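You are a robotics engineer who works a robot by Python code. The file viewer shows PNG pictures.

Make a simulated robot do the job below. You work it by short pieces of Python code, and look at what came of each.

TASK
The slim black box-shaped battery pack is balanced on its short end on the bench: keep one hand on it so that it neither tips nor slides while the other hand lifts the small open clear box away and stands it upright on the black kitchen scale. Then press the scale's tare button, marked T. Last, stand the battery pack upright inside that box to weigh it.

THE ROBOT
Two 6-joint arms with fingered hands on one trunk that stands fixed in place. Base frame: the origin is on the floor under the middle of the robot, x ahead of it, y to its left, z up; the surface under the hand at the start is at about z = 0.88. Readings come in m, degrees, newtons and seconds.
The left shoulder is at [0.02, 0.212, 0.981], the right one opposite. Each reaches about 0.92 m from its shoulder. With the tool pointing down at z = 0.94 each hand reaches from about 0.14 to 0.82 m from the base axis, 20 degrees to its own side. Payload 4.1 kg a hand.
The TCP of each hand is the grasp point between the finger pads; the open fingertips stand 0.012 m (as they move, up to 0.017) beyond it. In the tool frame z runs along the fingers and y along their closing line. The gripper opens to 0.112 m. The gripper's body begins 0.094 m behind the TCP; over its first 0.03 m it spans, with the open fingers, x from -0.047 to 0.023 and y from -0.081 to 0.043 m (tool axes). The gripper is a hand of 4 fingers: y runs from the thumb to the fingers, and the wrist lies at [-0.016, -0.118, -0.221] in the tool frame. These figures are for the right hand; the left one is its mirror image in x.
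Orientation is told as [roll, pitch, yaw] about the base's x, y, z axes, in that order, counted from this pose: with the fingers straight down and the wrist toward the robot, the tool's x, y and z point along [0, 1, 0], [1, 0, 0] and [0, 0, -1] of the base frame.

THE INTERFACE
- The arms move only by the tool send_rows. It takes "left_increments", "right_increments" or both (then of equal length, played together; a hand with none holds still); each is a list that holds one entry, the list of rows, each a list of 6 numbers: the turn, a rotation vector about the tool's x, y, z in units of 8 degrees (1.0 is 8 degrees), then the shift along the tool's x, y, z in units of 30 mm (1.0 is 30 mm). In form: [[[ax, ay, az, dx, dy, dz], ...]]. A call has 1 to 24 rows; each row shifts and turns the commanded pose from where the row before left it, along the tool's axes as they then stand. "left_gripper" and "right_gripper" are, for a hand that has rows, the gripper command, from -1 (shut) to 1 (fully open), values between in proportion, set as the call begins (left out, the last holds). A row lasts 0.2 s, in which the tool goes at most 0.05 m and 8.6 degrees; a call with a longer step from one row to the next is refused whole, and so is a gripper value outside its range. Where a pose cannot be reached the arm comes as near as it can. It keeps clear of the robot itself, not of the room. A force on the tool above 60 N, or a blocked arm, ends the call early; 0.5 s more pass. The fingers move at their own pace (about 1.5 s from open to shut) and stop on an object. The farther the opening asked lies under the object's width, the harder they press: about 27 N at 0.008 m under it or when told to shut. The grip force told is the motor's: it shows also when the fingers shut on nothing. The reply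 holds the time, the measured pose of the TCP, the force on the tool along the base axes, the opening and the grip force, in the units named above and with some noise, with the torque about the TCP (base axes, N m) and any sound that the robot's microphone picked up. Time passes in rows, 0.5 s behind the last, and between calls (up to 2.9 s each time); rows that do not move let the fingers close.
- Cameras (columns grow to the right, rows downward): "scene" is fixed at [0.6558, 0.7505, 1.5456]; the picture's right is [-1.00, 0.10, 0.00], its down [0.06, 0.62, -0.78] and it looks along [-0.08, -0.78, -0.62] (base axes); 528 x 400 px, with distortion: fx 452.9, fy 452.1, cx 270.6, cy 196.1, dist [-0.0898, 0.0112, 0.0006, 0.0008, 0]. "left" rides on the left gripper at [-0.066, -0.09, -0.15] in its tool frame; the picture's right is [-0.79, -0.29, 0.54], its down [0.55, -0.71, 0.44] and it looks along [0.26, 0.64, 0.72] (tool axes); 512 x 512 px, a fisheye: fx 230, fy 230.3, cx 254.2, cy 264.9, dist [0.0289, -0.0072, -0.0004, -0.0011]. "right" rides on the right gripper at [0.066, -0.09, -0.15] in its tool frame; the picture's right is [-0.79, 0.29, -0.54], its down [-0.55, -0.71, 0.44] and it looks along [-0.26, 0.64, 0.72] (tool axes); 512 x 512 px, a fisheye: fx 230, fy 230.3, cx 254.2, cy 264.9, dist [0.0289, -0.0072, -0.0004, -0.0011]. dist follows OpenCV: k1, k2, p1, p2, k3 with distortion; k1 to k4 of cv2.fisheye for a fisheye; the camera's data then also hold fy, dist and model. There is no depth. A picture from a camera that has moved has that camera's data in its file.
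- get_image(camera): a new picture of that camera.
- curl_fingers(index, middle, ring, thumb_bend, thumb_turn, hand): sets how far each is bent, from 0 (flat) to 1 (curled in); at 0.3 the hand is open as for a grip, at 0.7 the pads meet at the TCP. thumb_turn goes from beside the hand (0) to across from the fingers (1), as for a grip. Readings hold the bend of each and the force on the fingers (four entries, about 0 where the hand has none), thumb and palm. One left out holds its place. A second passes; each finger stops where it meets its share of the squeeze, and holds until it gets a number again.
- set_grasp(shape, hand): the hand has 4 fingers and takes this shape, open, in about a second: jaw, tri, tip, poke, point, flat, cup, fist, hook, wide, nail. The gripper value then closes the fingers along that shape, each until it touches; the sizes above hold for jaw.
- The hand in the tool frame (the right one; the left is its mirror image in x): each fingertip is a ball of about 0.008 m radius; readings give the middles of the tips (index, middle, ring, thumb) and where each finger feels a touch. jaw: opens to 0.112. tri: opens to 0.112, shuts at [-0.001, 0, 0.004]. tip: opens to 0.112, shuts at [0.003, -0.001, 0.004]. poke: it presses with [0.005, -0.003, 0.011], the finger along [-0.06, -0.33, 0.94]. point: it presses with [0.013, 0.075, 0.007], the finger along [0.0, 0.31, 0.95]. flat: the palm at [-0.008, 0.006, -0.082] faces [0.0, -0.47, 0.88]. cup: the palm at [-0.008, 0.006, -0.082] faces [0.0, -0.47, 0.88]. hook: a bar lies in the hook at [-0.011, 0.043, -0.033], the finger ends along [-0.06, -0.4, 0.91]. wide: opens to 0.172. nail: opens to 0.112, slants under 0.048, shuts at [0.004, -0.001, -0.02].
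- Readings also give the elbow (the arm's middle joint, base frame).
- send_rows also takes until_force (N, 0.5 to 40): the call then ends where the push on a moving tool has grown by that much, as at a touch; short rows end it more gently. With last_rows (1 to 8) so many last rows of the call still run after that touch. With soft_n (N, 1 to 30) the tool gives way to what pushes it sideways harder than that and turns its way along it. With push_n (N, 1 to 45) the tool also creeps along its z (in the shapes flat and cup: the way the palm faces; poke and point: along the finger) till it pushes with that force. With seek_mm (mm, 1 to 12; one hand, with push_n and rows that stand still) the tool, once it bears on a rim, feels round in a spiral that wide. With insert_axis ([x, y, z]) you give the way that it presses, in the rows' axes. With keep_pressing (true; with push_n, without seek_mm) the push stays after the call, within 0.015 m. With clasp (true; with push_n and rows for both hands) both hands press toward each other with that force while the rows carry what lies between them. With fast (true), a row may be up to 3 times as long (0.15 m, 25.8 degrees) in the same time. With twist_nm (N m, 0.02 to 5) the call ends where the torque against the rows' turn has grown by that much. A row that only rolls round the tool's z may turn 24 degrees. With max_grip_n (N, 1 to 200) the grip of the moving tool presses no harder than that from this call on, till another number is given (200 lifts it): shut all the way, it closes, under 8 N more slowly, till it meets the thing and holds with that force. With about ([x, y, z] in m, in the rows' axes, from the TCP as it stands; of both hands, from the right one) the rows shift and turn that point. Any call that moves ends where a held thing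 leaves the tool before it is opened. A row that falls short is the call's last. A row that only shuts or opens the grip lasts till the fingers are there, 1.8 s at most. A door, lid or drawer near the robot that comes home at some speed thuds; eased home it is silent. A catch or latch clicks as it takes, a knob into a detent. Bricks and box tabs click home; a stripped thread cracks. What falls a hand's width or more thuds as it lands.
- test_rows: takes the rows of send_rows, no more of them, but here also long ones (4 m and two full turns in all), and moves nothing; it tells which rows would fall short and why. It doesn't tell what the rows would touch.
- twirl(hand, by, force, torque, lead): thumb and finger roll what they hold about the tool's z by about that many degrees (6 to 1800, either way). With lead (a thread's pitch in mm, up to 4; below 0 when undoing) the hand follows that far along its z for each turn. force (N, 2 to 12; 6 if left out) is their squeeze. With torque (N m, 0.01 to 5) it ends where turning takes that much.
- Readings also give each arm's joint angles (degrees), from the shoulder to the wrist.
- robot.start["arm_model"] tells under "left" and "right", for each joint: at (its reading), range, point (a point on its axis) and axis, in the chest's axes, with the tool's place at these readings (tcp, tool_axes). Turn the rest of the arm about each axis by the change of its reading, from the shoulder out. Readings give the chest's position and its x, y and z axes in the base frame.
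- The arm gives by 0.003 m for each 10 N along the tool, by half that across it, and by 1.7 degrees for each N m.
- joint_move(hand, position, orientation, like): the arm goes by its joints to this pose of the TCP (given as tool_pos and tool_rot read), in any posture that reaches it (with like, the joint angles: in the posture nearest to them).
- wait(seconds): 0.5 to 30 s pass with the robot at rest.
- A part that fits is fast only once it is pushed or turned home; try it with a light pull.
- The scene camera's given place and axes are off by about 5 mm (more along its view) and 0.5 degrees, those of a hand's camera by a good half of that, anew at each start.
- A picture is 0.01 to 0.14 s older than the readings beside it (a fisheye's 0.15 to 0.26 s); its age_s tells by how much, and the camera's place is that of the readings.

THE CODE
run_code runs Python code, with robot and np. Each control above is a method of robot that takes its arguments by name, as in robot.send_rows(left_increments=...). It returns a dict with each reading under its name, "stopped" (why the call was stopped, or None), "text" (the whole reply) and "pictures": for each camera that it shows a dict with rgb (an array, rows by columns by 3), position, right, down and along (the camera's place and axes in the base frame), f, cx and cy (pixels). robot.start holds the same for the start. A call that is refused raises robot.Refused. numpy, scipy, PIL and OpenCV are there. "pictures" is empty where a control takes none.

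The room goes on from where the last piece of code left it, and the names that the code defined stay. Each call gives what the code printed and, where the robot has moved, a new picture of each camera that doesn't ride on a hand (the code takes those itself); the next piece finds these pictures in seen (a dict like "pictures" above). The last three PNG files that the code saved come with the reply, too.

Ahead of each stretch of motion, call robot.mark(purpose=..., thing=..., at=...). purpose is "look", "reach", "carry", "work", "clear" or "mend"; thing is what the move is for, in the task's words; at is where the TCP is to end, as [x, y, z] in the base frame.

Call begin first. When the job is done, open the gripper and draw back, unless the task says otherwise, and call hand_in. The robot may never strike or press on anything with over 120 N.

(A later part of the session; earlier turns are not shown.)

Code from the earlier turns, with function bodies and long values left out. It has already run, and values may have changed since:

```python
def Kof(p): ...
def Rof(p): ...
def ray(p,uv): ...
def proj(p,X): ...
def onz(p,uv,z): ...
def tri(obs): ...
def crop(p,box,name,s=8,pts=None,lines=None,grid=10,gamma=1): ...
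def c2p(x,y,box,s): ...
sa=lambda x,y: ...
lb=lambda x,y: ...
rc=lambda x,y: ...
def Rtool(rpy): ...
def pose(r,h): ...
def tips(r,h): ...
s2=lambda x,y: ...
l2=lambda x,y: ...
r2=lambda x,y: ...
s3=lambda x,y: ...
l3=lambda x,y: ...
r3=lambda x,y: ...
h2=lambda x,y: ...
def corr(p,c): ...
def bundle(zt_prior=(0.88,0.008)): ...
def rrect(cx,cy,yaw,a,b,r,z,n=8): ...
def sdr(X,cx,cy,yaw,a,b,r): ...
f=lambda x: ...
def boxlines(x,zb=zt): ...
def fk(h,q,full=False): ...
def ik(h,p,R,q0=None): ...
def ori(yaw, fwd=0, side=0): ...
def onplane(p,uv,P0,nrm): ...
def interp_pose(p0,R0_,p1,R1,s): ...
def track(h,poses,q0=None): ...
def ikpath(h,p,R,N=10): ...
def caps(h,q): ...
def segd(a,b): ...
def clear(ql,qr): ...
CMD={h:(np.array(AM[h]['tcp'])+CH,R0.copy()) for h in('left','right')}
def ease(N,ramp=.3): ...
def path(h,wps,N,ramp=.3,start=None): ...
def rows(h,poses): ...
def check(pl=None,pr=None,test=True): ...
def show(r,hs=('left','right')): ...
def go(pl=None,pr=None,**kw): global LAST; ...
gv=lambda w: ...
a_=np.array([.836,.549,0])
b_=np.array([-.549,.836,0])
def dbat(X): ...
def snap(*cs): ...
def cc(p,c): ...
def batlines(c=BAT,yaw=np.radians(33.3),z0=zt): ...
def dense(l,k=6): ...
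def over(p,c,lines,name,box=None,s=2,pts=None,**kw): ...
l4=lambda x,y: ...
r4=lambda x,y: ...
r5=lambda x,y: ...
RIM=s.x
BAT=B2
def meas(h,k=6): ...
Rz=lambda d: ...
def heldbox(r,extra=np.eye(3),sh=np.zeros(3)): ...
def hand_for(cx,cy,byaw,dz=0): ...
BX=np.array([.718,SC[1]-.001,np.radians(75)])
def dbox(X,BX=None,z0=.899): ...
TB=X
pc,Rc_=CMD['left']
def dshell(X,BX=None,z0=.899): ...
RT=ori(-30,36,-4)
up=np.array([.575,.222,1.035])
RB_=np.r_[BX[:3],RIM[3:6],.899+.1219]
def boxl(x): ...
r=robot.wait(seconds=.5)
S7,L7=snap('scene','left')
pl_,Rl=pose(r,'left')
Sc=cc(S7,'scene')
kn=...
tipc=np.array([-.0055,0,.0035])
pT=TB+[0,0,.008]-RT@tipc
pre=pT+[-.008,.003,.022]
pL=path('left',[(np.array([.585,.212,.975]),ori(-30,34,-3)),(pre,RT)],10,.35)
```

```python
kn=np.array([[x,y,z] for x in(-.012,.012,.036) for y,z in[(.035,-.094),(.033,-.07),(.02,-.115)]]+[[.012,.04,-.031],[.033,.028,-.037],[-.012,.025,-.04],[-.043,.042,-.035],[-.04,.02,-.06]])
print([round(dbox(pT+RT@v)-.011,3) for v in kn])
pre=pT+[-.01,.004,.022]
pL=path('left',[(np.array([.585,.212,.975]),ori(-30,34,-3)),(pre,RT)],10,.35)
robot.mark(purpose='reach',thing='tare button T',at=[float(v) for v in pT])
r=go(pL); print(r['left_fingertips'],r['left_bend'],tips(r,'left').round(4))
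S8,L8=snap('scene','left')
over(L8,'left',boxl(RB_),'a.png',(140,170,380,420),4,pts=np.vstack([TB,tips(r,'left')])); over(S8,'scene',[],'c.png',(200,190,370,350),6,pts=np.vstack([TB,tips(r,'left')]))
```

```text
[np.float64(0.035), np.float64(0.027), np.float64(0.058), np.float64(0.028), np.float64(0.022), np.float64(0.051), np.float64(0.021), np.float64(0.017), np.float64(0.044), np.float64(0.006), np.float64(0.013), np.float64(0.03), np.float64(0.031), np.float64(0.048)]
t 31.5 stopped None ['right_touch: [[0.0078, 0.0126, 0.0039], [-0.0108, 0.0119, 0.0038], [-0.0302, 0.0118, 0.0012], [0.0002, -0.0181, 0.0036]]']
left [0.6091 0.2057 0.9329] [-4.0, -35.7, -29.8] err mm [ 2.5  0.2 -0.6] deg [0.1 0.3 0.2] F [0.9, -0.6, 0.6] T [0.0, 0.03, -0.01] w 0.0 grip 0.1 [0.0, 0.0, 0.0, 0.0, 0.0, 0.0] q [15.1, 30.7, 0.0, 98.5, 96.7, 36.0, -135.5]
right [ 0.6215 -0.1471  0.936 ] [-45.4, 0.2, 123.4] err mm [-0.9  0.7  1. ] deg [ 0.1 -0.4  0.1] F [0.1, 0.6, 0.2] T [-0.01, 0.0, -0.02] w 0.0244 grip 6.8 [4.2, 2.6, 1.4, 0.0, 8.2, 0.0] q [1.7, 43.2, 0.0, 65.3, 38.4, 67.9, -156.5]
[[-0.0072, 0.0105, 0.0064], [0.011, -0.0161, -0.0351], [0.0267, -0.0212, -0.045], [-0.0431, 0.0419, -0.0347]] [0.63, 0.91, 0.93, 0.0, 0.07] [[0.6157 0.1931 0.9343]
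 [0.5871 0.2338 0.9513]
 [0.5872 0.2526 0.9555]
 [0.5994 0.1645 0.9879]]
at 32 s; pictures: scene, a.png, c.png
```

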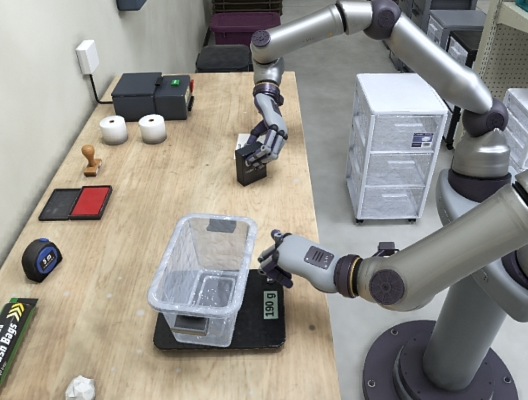

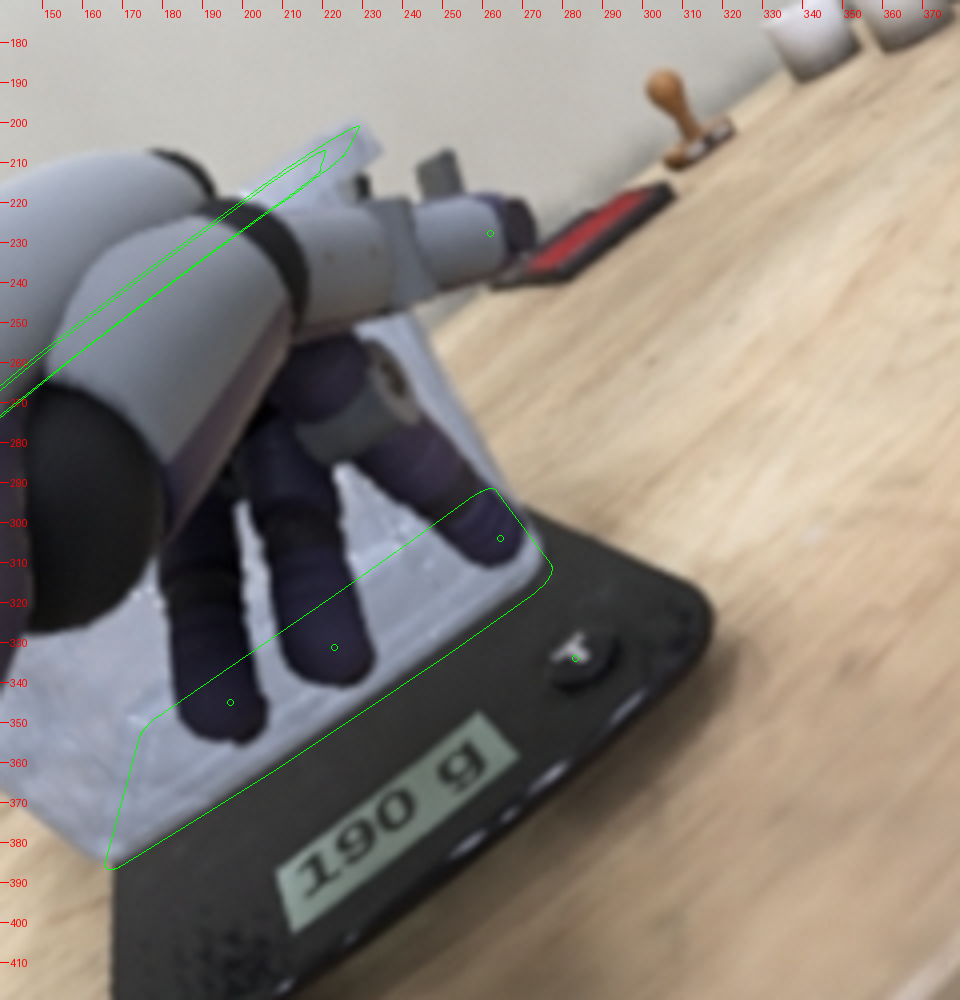

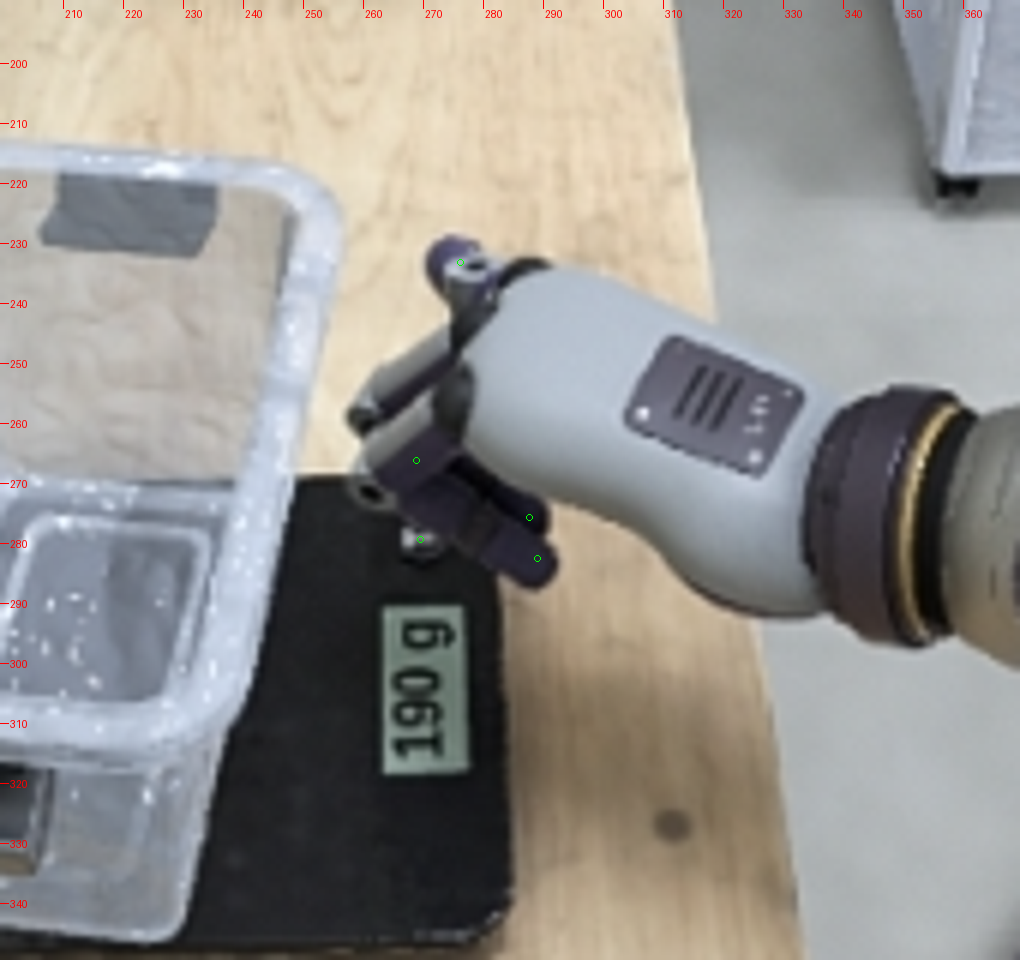

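```python
pc,Rc_=CMD['left']
dz=np.cumsum([.004,.007,.006,.004]+[.001]*11)
pL=[(pc+np.array([.0007,.0028,0])*min(1,d/.015)-[0,0,d],Rc_) for d in dz]
e0=pL[-1][0]
back=[np.array([0,0,.005]),np.array([-.002,.001,.014]),np.array([-.005,.002,.024])]
pL+=[(e0+b,Rc_) for b in back]
robot.mark(purpose='work',thing='tare button T',at=[float(v) for v in pc+[.0007,.0028,-.027]])
r=go(pL,until_force=4,last_rows=3)
S9,L9=snap('scene','left')
over(L9,'left',[],'a.png',(140,170,380,420),4)
```

```text
t 36.3 stopped None ['right_touch: [[0.0076, 0.013, 0.0048], [-0.0108, 0.0121, 0.004], [-0.03, 0.0116, 0.0011], [0.0003, -0.0192, 0.0048]]', 'a touch in row 16; it went on from row 17']
left [0.602  0.2102 0.9224] [-4.0, -35.8, -29.8] err mm [-0.3 -0.1 -3.1] deg [0.1 0.2 0.2] F [-0.2, -0.2, 0.6] T [0.01, 0.02, 0.01] w 0.0 grip 0.2 [0.1, 0.0, 0.0, 0.0, 0.1, 0.0] q [16.7, 31.2, 0.0, 99.9, 98.2, 37.6, -138.5]
right [ 0.6215 -0.1472  0.936 ] [-45.3, 0.2, 123.4] err mm [-0.9  0.6  1. ] deg [-0.  -0.4  0.1] F [0.2, -0.5, 0.0] T [-0.01, -0.02, 0.02] w 0.024 grip 6.8 [3.5, 2.2, 2.0, 0.0, 7.7, 0.0] q [1.7, 43.2, 0.0, 65.3, 38.3, 67.9, -156.5]
at 36 s; pictures: scene, a.png
```

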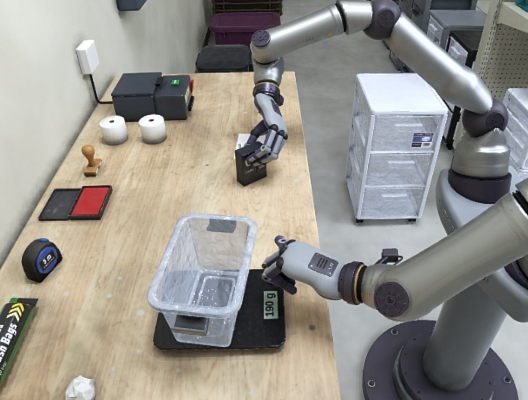

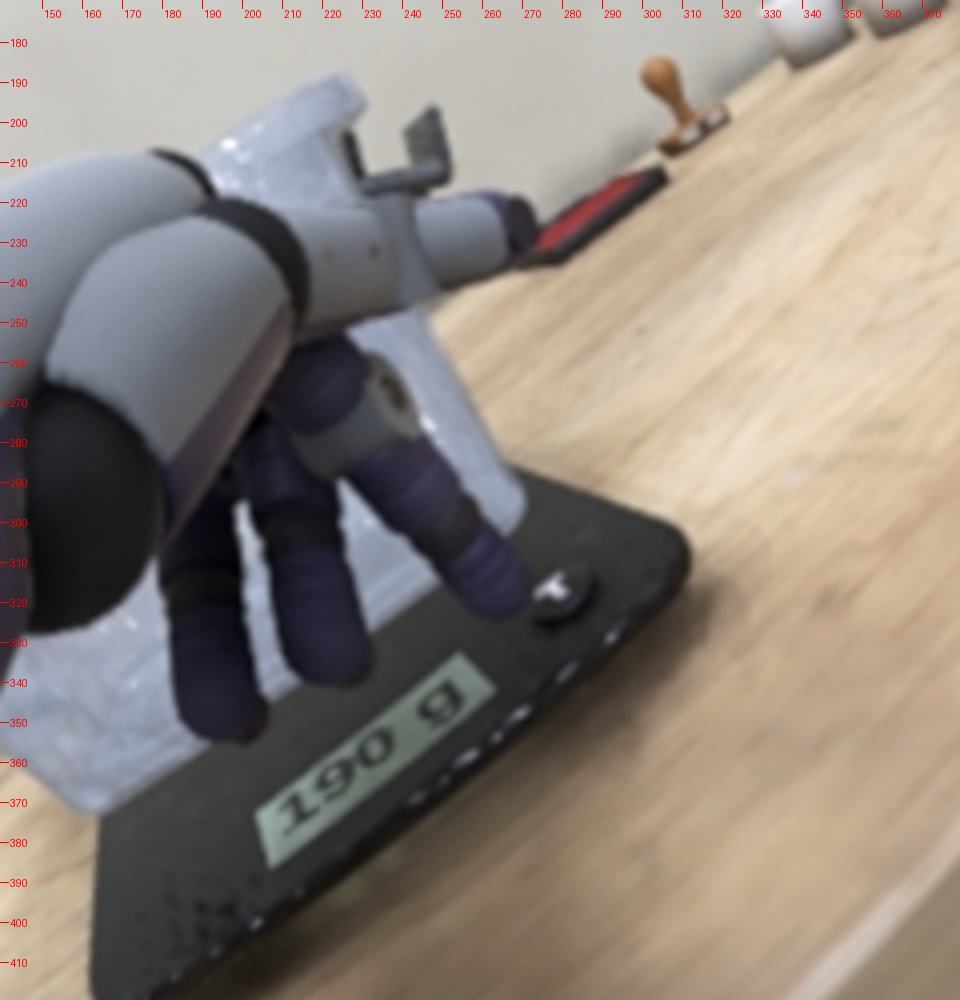

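```python
print(r['text'])
r=robot.wait(seconds=1); LAST=r; show(r,('left',)); print(r['left_fingertips'],r['left_bend'],tips(r,'left')[0])
S9,L9=snap('scene','left')
over(L9,'left',[],'a.png',(140,170,380,420),4,pts=np.vstack([TB,tips(r,'left')]))
```

```text
time_s: 36.3
left_tool_pos: [0.602, 0.2102, 0.9224]
left_tool_rot: [-4.0, -35.8, -29.8]
left_wrist_force: [-0.2, -0.2, 0.6]
left_ft_torque: [0.01, 0.02, 0.01]
left_gripper_width: 0.0
left_grasp_force: 0.2
left_shape: poke
left_bend: [0.67, 0.91, 0.93, 0.0, 0.08]
left_finger forces: [0.1, 0.0, 0.0, 0.0, 0.1, 0.0]
left_fingertips: [[-0.0071, 0.0062, 0.0059], [0.011, -0.0161, -0.0351], [0.0267, -0.0212, -0.045], [-0.0431, 0.0419, -0.0347]]
left_joint angles: [16.7, 31.2, 0.0, 99.9, 98.2, 37.6, -138.5]
left_elbow: [0.2346, 0.3721, 1.24]
right_tool_pos: [0.6215, -0.1472, 0.936]
right_tool_rot: [-45.3, 0.2, 123.4]
right_wrist_force: [0.2, -0.5, 0.0]
right_ft_torque: [-0.01, -0.02, 0.02]
right_gripper_width: 0.024
right_grasp_force: 6.8
right_shape: jaw
right_bend: [0.62, 0.62, 0.63, 0.59, 1.0]
right_finger forces: [3.5, 2.2, 2.0, 0.0, 7.7, 0.0]
right_fingertips: [[0.008, 0.0197, 0.0052], [-0.0118, 0.0177, 0.0038], [-0.0303, 0.0176, 0.0006], [-0.0002, -0.0266, 0.004]]
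right_touch: [[0.0076, 0.013, 0.0048], [-0.0108, 0.0121, 0.004], [-0.03, 0.0116, 0.0011], [0.0003, -0.0192, 0.0048]]
right_joint angles: [1.7, 43.2, 0.0, 65.3, 38.3, 67.9, -156.5]
right_elbow: [0.3032, -0.3017, 1.2085]
left joints allow a turn about the tool's z of: [130.0, -40.0]
a touch in row 16; it went on from row 17
chest position: [0.0009, 0.0001, 0.9796]
chest axes: [[1.0, 0.0, 0.0], [0.0, 1.0, 0.0], [0.0, 0.0, 1.0]]
heard: click
t 37.3 stopped None ['right_touch: [[0.008, 0.0131, 0.0051], [-0.0107, 0.0122, 0.004], [-0.0304, 0.0112, 0.0009], [0.0001, -0.0189, 0.0035]]']
left [0.6022 0.2101 0.9225] [-3.9, -35.8, -29.9] err mm [-0.1 -0.2 -3. ] deg [0.2 0.1 0.2] F [-0.5, -0.6, -0.7] T [-0.03, 0.03, -0.01] w 0.0 grip 0.1 [0.1, 0.1, 0.0, 0.0, 0.0, 0.0] q [16.7, 31.2, 0.0, 99.8, 98.2, 37.6, -138.5]
[[-0.0067, 0.0108, 0.007], [0.011, -0.0161, -0.0351], [0.0267, -0.0212, -0.045], [-0.0431, 0.0419, -0.0347]] [0.63, 0.91, 0.93, 0.0, 0.07] [0.60953449 0.19762246 0.92352285]
at 37 s; pictures: scene, a.png
```

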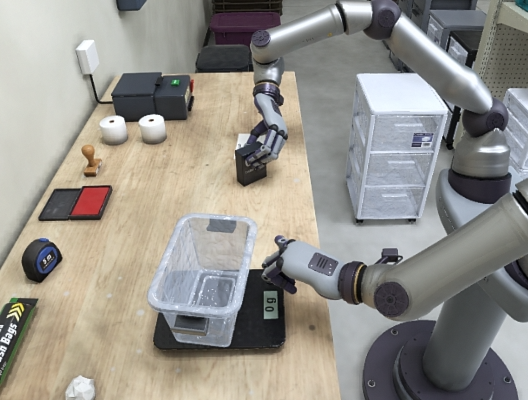

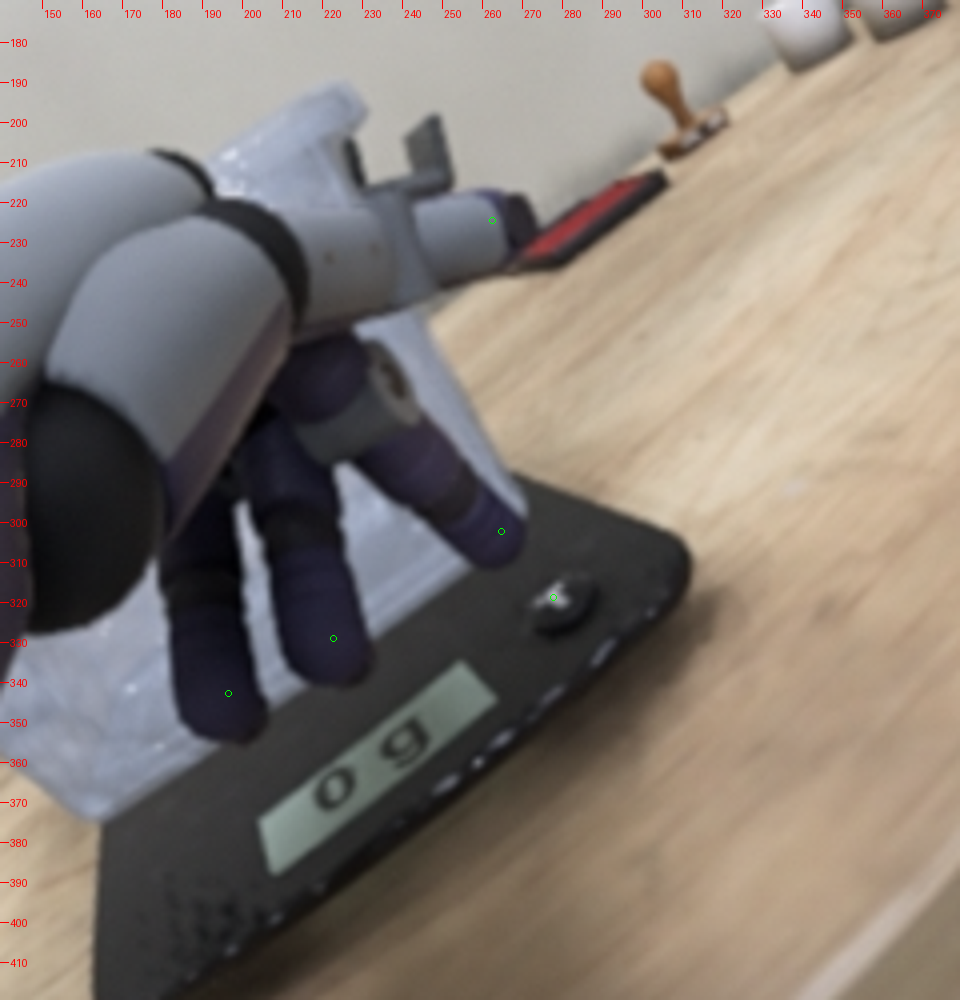

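```python
pc,Rc_=CMD['left']; CMD['left']=(np.r_[pc[:2],.9225],Rc_); pc=CMD['left'][0]
mid=np.array([.555,.07,1.03])
pL=path('left',[(pc+[-.028,.002,.035],ori(-34,32,-3)),(mid,ori(-50,12))],16,.3)
pr0,Rr0=CMD['right']
restR=np.array([.50,-.30,1.06])
pR=[CMD['right']]*4+path('right',[(pr0-.04*Rr0[:,2],Rr0),(pr0-.085*Rr0[:,2],Rr0),(restR,ori(100,0,-32))],12,.3)
check(pL,pR)
print([round(min(dbox(p+R@v) for v in kn)-.011,3) for p,R in pL])
print([round(min(dbat(p+R@np.array(t)) for t in([.01,.043,.004],[-.011,.043,.004],[-.032,.043,0],[0,-.043,.003]))-.008,3) for p,R in pR])
print([q.round(0)[4:].tolist() for q,e in track('left',pL,LAST['left_joint angles'])])
```

```text
left max turn 2.7 shift 0.021 ikerr 0.0000 dq 8 minelbow 91 [-19.  24.   0.  91.  16.  32. -47.]
right max turn 5.9 shift 0.026 ikerr 0.0000 dq 6 minelbow 65 [   8.   15.    0.   80.   27.   71. -128.]
clear (np.float64(0.25), 'idx', 'ring')
every row is in reach
left fingertips at the last pose, as now bent (base frame): [[0.558, 0.056, 1.026], [0.549, 0.095, 1.061], [0.557, 0.11, 1.07], [0.544, 0.017, 1.072]]
right fingertips at the last pose, as now bent (base frame): [[0.492, -0.282, 1.052], [0.507, -0.28, 1.063], [0.522, -0.279, 1.076], [0.506, -0.325, 1.057]]
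[np.float64(0.022), np.float64(0.024), np.float64(0.024), np.float64(0.028), np.float64(0.031), np.float64(0.032), np.float64(0.032), np.float64(0.033), np.float64(0.036), np.float64(0.038), np.float64(0.044), np.float64(0.055), np.float64(0.069), np.float64(0.082), np.float64(0.092), np.float64(0.095)]
[np.float64(0.021), np.float64(0.021), np.float64(0.021), np.float64(0.021), np.float64(0.021), np.float64(0.021), np.float64(0.02), np.float64(0.027), np.float64(0.043), np.float64(0.061), np.float64(0.08), np.float64(0.1), np.float64(0.119), np.float64(0.135), np.float64(0.145), np.float64(0.149)]
[[97.0, 38.0, -138.0], [95.0, 37.0, -135.0], [91.0, 36.0, -131.0], [85.0, 35.0, -125.0], [79.0, 34.0, -118.0], [72.0, 33.0, -111.0], [66.0, 32.0, -104.0], [59.0, 31.0, -96.0], [52.0, 30.0, -89.0], [45.0, 30.0, -81.0], [38.0, 29.0, -73.0], [31.0, 29.0, -65.0], [24.0, 30.0, -57.0], [20.0, 31.0, -52.0], [17.0, 31.0, -49.0], [16.0, 32.0, -47.0]]
at 37 s; pictures: scene
```

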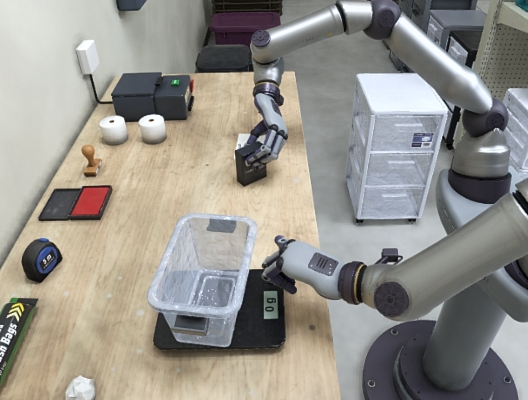

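```python
robot.mark(purpose='reach',thing='battery pack (left hand; the right lets go and draws back)',at=[.627,-.148,.955])
r=go(pL,pR,right_gripper=gv(.07))
r=robot.set_grasp(shape='jaw',hand='left'); LAST=r; show(r,('left',)); print(r['left_fingertips'],r['left_bend'])
S10,L10,R10=snap('scene','left','right')
over(L10,'left',batlines(BAT),'a.png'); over(R10,'right',batlines(BAT),'b.png'); over(S10,'scene',batlines(BAT),'c.png',(220,125,285,200),12)
```

```text
t 41.0 stopped None []
left [0.5559 0.07   1.0303] [0.0, -12.1, -49.8] err mm [0.9 0.  0.3] deg [-0.1 -0.1  0.2] F [0.9, -0.2, -0.1] T [0.01, -0.02, -0.02] w 0.0 grip 0.0 [0.1, 0.0, 0.0, 0.0, 0.1, 0.1] q [-19.0, 24.3, 0.0, 90.7, 15.8, 31.2, -47.5]
right [ 0.4978 -0.2998  1.0601] [-32.2, 0.1, 100.2] err mm [-2.2  0.2  0.1] deg [-0.1 -0.2  0.2] F [-0.6, -0.3, -1.0] T [-0.01, 0.0, -0.01] w 0.0667 grip 0.1 [0.0, 0.1, 0.0, 0.1, 0.1, 0.0] q [8.3, 14.7, 0.0, 80.1, 27.4, 71.2, -128.9]
t 41.9 stopped None []
left [0.5558 0.0701 1.0302] [0.0, -12.0, -49.9] err mm [0.8 0.1 0.2] deg [-0.  -0.   0.1] F [0.2, -0.5, -0.5] T [0.0, -0.01, 0.0] w 0.0445 grip 0.0 [0.0, 0.1, 0.1, 0.0, 0.1, 0.0] q [-19.0, 24.3, 0.0, 90.7, 16.0, 31.2, -47.7]
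[[-0.0121, 0.0594, 0.0047], [0.0111, 0.0572, 0.0054], [0.0345, 0.0584, 0.0015], [-0.0474, 0.0466, -0.0409]] [0.32, 0.35, 0.34, 0.0, 0.0]
at 43 s; pictures: scene, a.png, b.png, c.png
```

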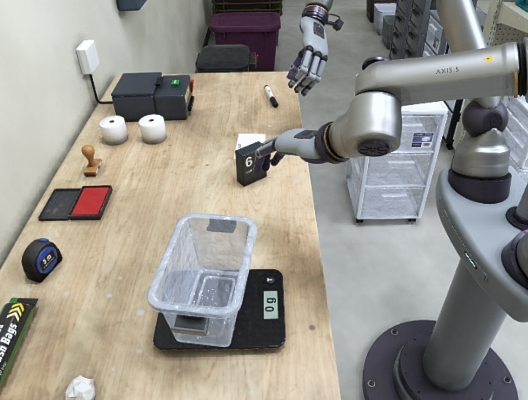

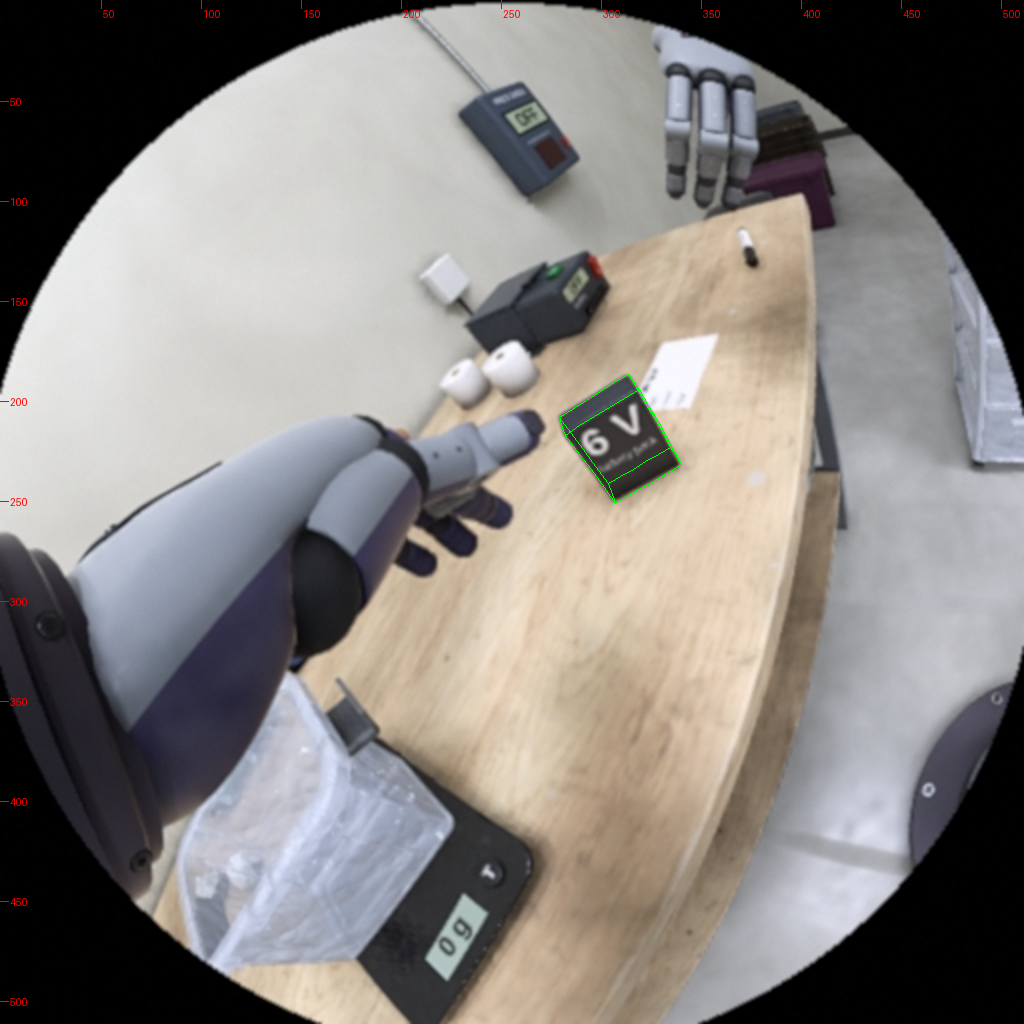

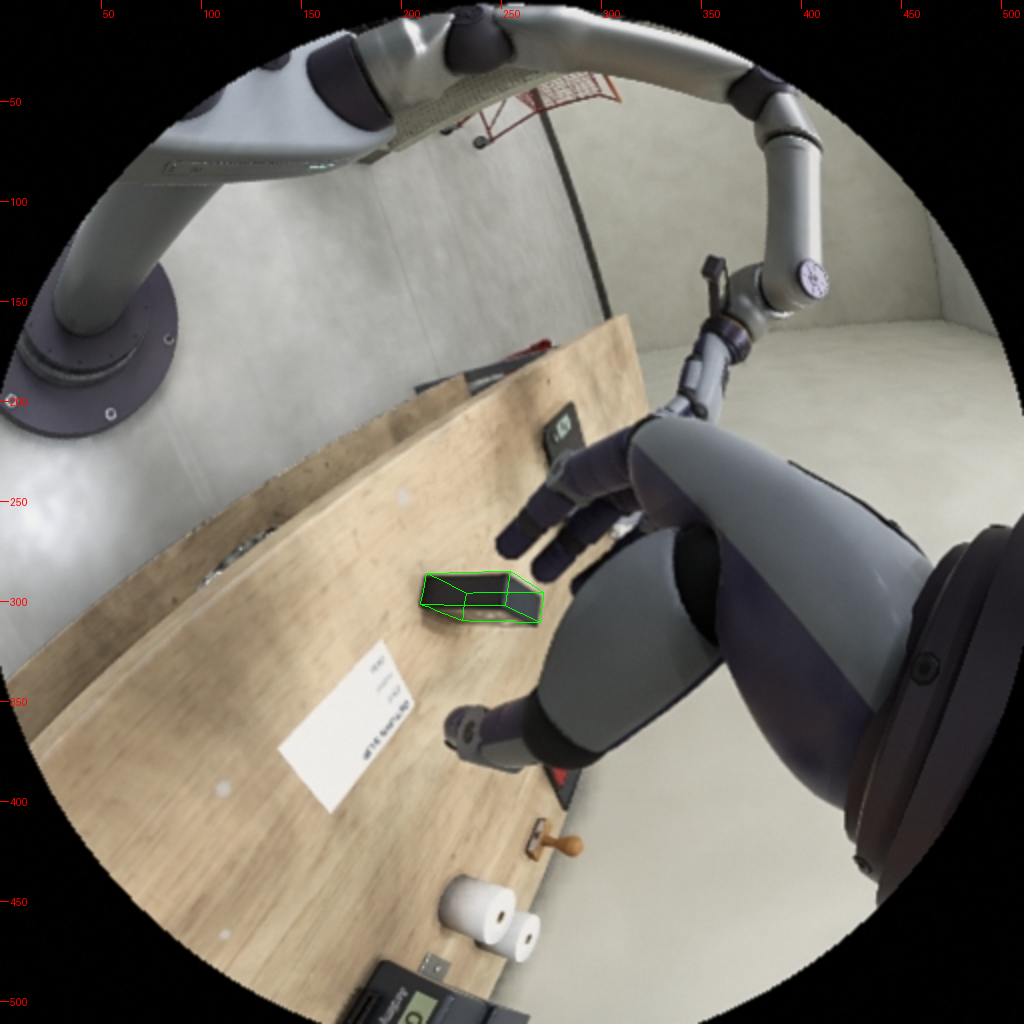

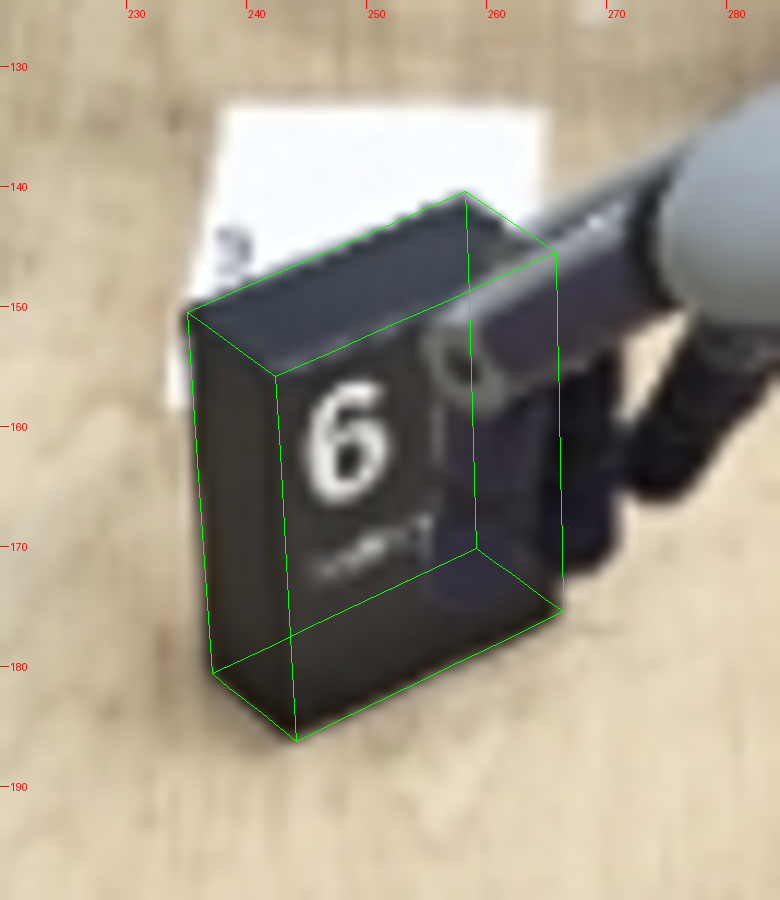

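```python
BAT1=BAT-.002*b_
RGb=ori(-56.8)
PG=np.r_[BAT1[:2],BAT[2]-.0145]-.005*a_
preB=PG+[0,0,.045]
pL=path('left',[(np.array([.603,-.10,1.025]),ori(-56,5)),(preB,ori(-56.8,1))],14,.35)
check(pL)
print([round(min(dbat(p+R@np.array(t)) for w in(.043,.064) for t in([-.01,w,.004],[.011,w,.004],[.032,w,0],[0,-w,.003]))-.008,3) for p,R in pL])
robot.mark(purpose='reach',thing='battery pack',at=[float(v) for v in PG])
r=go(pL,left_gripper=gv(.066)); print(r['left_fingertips'],r['left_bend'])
S11,L11,R11=snap('scene','left','right')
over(L11,'left',batlines(BAT1),'a.png',(200,230,380,410),6,pts=tips(r,'left')); over(R11,'right',batlines(BAT1),'b.png',(195,260,295,340),10,gamma=.7)
```

```text
left max turn 1.3 shift 0.023 ikerr 0.0000 dq 7 minelbow 34 [-36.  63.   0.  34.  -2.  59. -24.]
clear (np.float64(0.099), 'idx', 'ring')
every row is in reach
left fingertips at the last pose, as now bent (base frame): [[0.648, -0.209, 0.996], [0.667, -0.197, 0.995], [0.687, -0.185, 1.0], [0.61, -0.212, 1.039]]
[np.float64(0.147), np.float64(0.137), np.float64(0.122), np.float64(0.105), np.float64(0.087), np.float64(0.072), np.float64(0.06), np.float64(0.053), np.float64(0.048), np.float64(0.045), np.float64(0.036), np.float64(0.031), np.float64(0.031), np.float64(0.029)]
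t 48.1 stopped None []
left [ 0.6221 -0.1477  0.9989] [0.0, -1.1, -56.9] err mm [-0.6  2.3 -0.2] deg [-0.1 -0.1 -0.1] F [0.0, -0.5, 1.5] T [0.02, -0.04, 0.01] w 0.0251 grip 0.1 [0.0, 0.0, 0.0, 0.0, 0.1, 0.0] q [-35.6, 62.6, 0.0, 35.4, -1.4, 58.5, -24.4]
right [ 0.4979 -0.2996  1.0602] [-32.2, 0.2, 100.3] err mm [-2.1  0.4  0.2] deg [-0.2 -0.2  0.3] F [0.1, 0.5, 0.1] T [0.01, 0.0, 0.02] w 0.0667 grip 0.1 [0.0, 0.0, 0.0, 0.0, 0.0, 0.0] q [8.3, 14.7, 0.0, 80.1, 27.4, 71.2, -128.9]
[[-0.0101, 0.041, 0.0042], [0.0109, 0.0406, 0.0037], [0.0319, 0.0416, 0.0011], [-0.0441, 0.045, -0.0371]] [0.46, 0.46, 0.47, 0.0, 0.0]
at 49 s; pictures: scene, a.png, b.png
```

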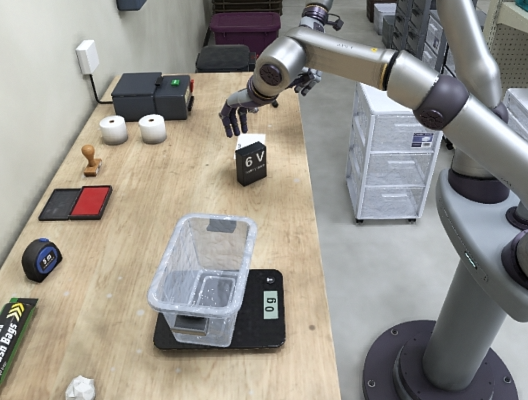

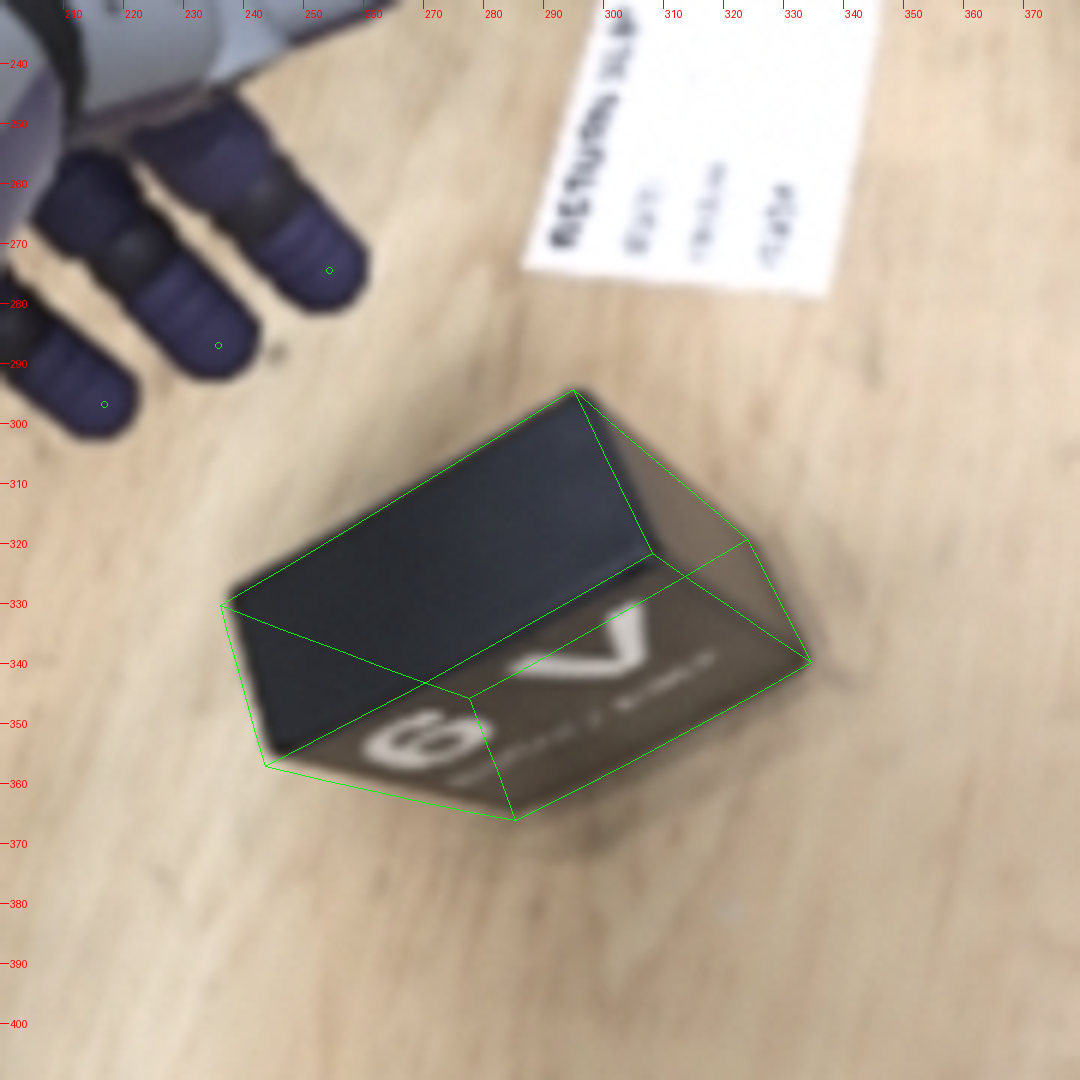

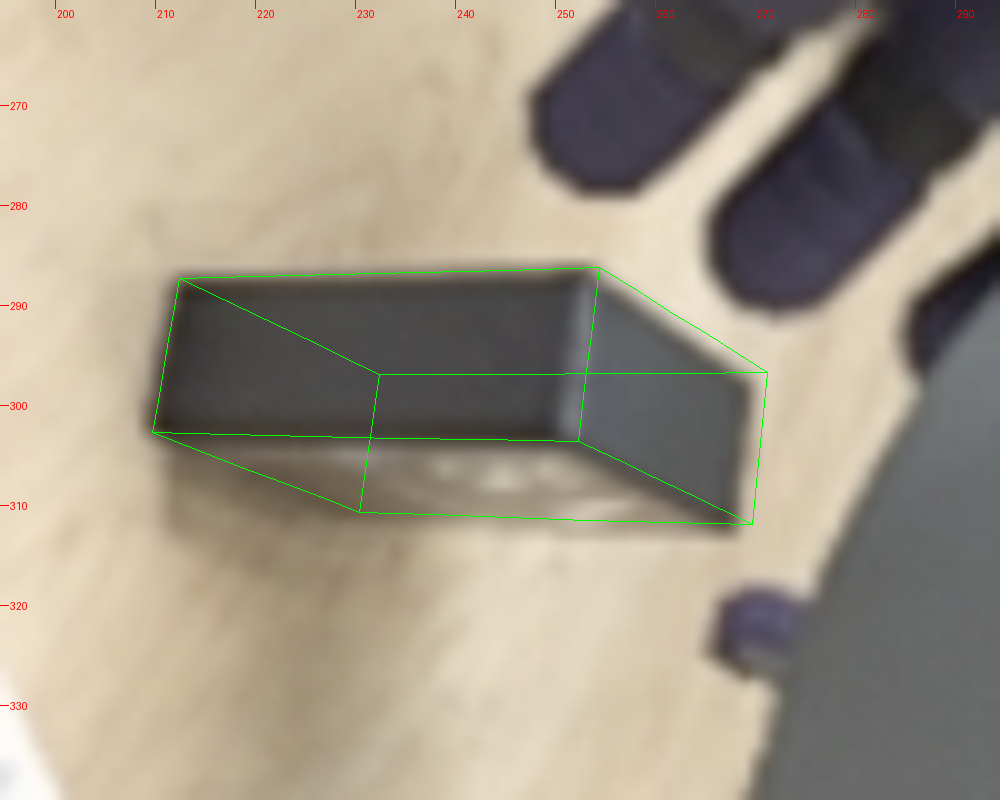

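```python
print(r['text'])
over(L11,'left',[],'a.png',(0,150,330,450),3,pts=tips(r,'left')); over(S11,'scene',[],'b.png',(200,60,320,190),8,pts=tips(r,'left'));over(R11,'right',[],'c.png',pts=tips(r,'left'))
```

```text
time_s: 48.1
left_tool_pos: [0.6221, -0.1477, 0.9989]
left_tool_rot: [0.0, -1.1, -56.9]
left_wrist_force: [0.0, -0.5, 1.5]
left_ft_torque: [0.02, -0.04, 0.01]
left_gripper_width: 0.0251
left_grasp_force: 0.1
left_shape: jaw
left_bend: [0.46, 0.46, 0.47, 0.0, 0.0]
left_finger forces: [0.0, 0.0, 0.0, 0.0, 0.1, 0.0]
left_fingertips: [[-0.0101, 0.041, 0.0042], [0.0109, 0.0406, 0.0037], [0.0319, 0.0416, 0.0011], [-0.0441, 0.045, -0.0371]]
left_joint angles: [-35.6, 62.6, 0.0, 35.4, -1.4, 58.5, -24.4]
left_elbow: [0.3024, 0.0691, 1.1807]
right_tool_pos: [0.4979, -0.2996, 1.0602]
right_tool_rot: [-32.2, 0.2, 100.3]
right_wrist_force: [0.1, 0.5, 0.1]
right_ft_torque: [0.01, 0.0, 0.02]
right_gripper_width: 0.0667
right_grasp_force: 0.1
right_shape: jaw
right_bend: [0.45, 0.45, 0.45, 0.48, 0.99]
right_finger forces: [0.0, 0.0, 0.0, 0.0, 0.0, 0.0]
right_fingertips: [[0.0093, 0.042, 0.0036], [-0.0107, 0.0421, 0.0046], [-0.0318, 0.0431, 0.0008], [-0.0001, -0.0433, 0.0027]]
right_joint angles: [8.3, 14.7, 0.0, 80.1, 27.4, 71.2, -128.9]
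right_elbow: [0.1466, -0.3513, 1.3035]
left joints allow a turn about the tool's z of: [0.0, -80.0]
chest position: [0.0009, 0.0001, 0.9796]
chest axes: [[1.0, 0.0, 0.0], [0.0, 1.0, 0.0], [0.0, 0.0, 1.0]]
at 49 s; pictures: a.png, b.png, c.png
```

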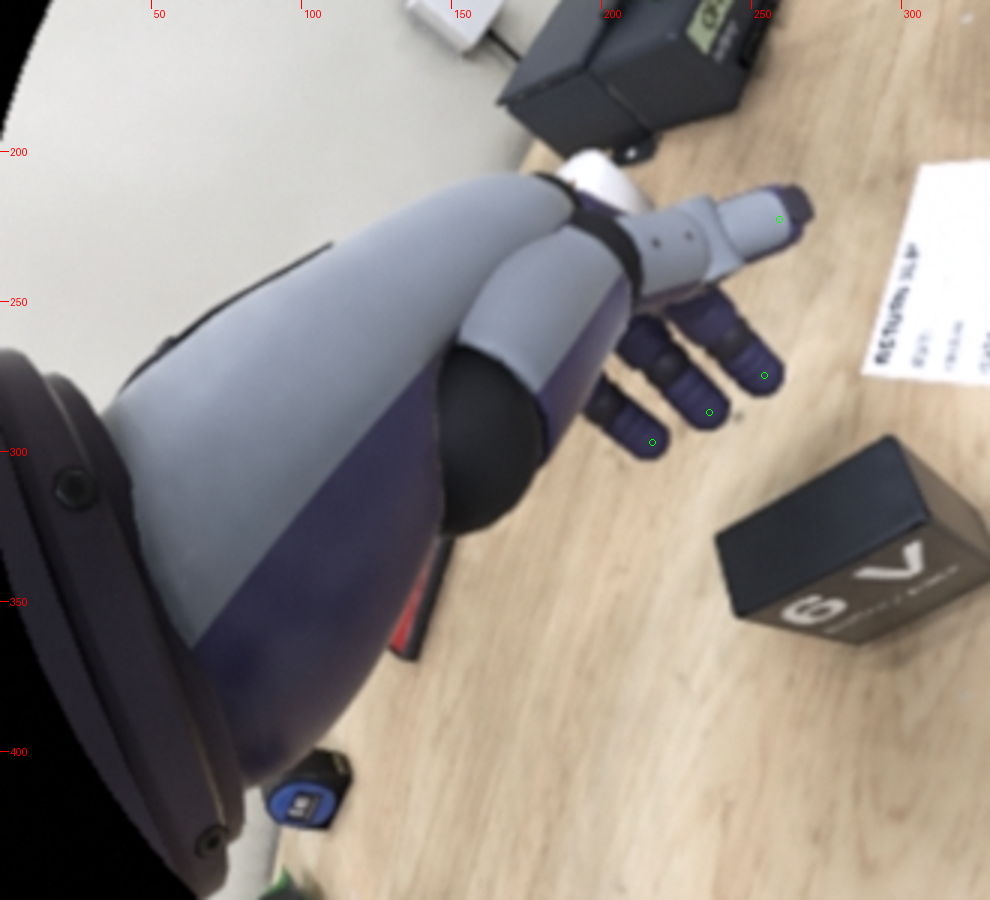

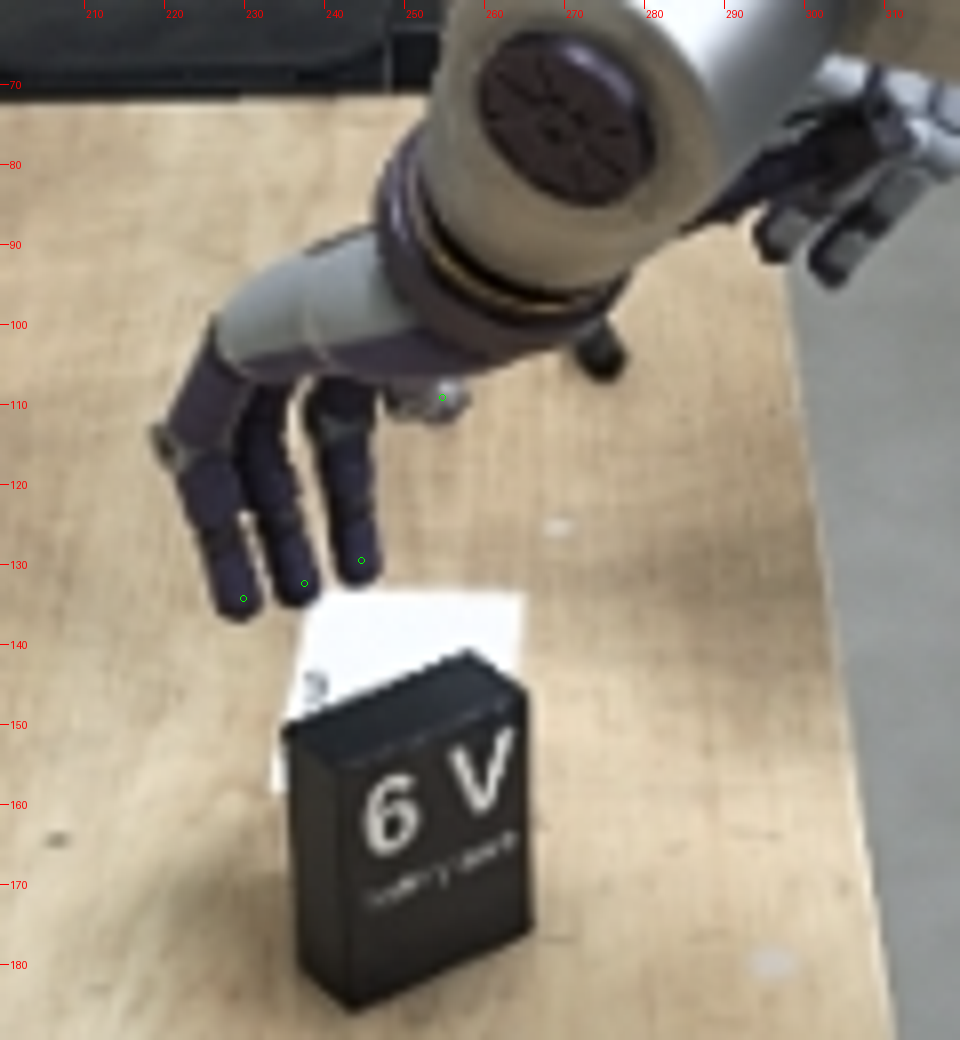

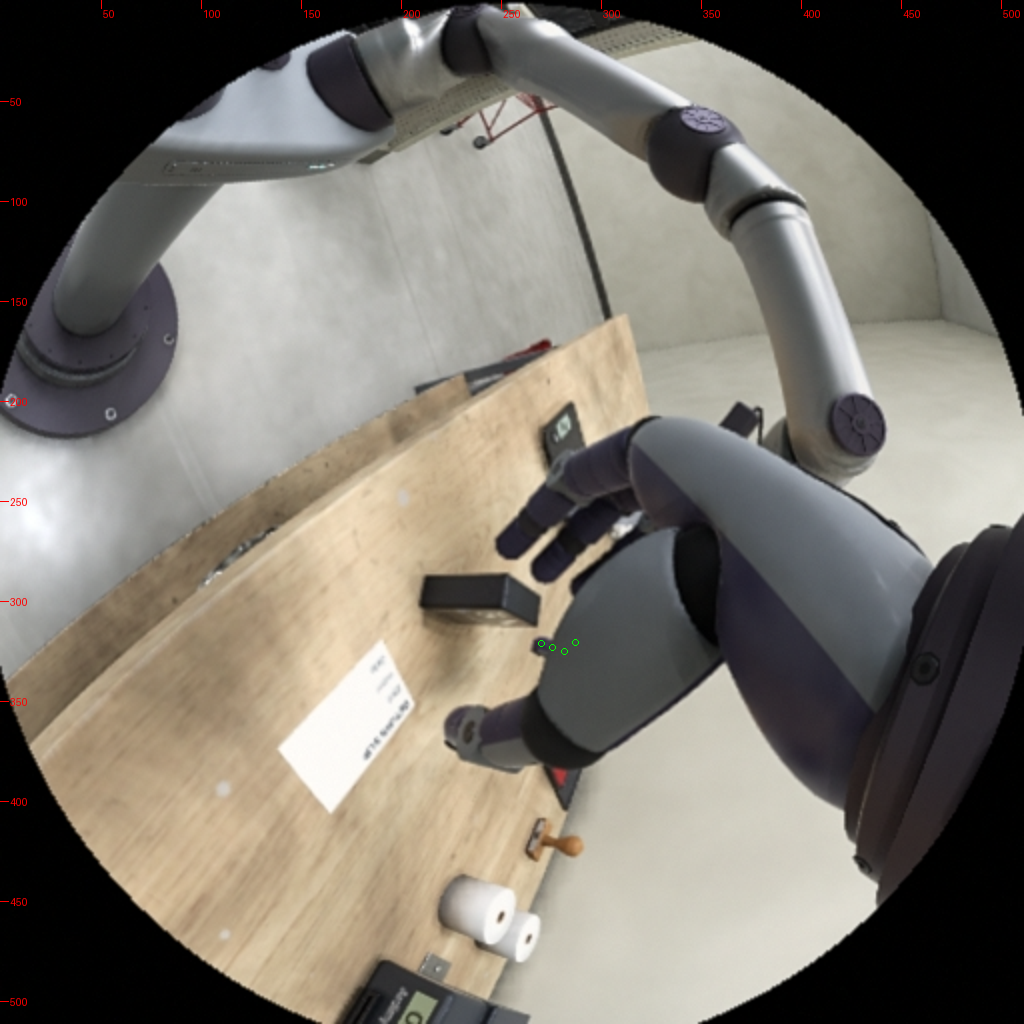

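```python
robot.mark(purpose='mend',thing='left thumb: bring it across for the grip on the battery pack',at=[float(v) for v in preB])
r=robot.curl_fingers(thumb_turn=1.0,thumb_bend=0.3,hand='left'); LAST=r; show(r,('left',)); print(r['left_fingertips'],r['left_bend'],r['left_shape']); print(r['text'][-400:])
L12,=snap('left'); over(L12,'left',[],'a.png',pts=tips(r,'left'))
```

```text
t 50.3 stopped None []
left [ 0.6222 -0.1477  0.9991] [0.0, -1.0, -56.9] err mm [-0.5  2.3 -0. ] deg [ 0.   0.  -0.1] F [0.1, 0.4, 0.9] T [0.01, -0.01, 0.01] w 0.0635 grip 0.0 [0.0, 0.1, 0.0, 0.0, 0.0, 0.1] q [-35.6, 62.6, 0.0, 35.5, -1.4, 58.4, -24.4]
[[-0.0101, 0.041, 0.0042], [0.0109, 0.0406, 0.0037], [0.0319, 0.0416, 0.0011], [-0.0744, 0.0055, -0.0205]] [0.46, 0.46, 0.47, 0.32, 0.4] fingers
45, 0.48, 0.99]
right_finger forces: [0.1, 0.0, 0.1, 0.0, 0.0, 0.1]
right_fingertips: [[0.0093, 0.042, 0.0036], [-0.0107, 0.0421, 0.0046], [-0.0318, 0.0431, 0.0008], [-0.0001, -0.0433, 0.0027]]
right_joint angles: [8.3, 14.7, 0.0, 80.1, 27.4, 71.2, -128.9]
right_elbow: [0.1466, -0.3513, 1.3035]
chest position: [0.0009, 0.0001, 0.9796]
chest axes: [[1.0, 0.0, 0.0], [0.0, 1.0, 0.0], [0.0, 0.0, 1.0]]
at 50 s; pictures: scene, a.png
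```

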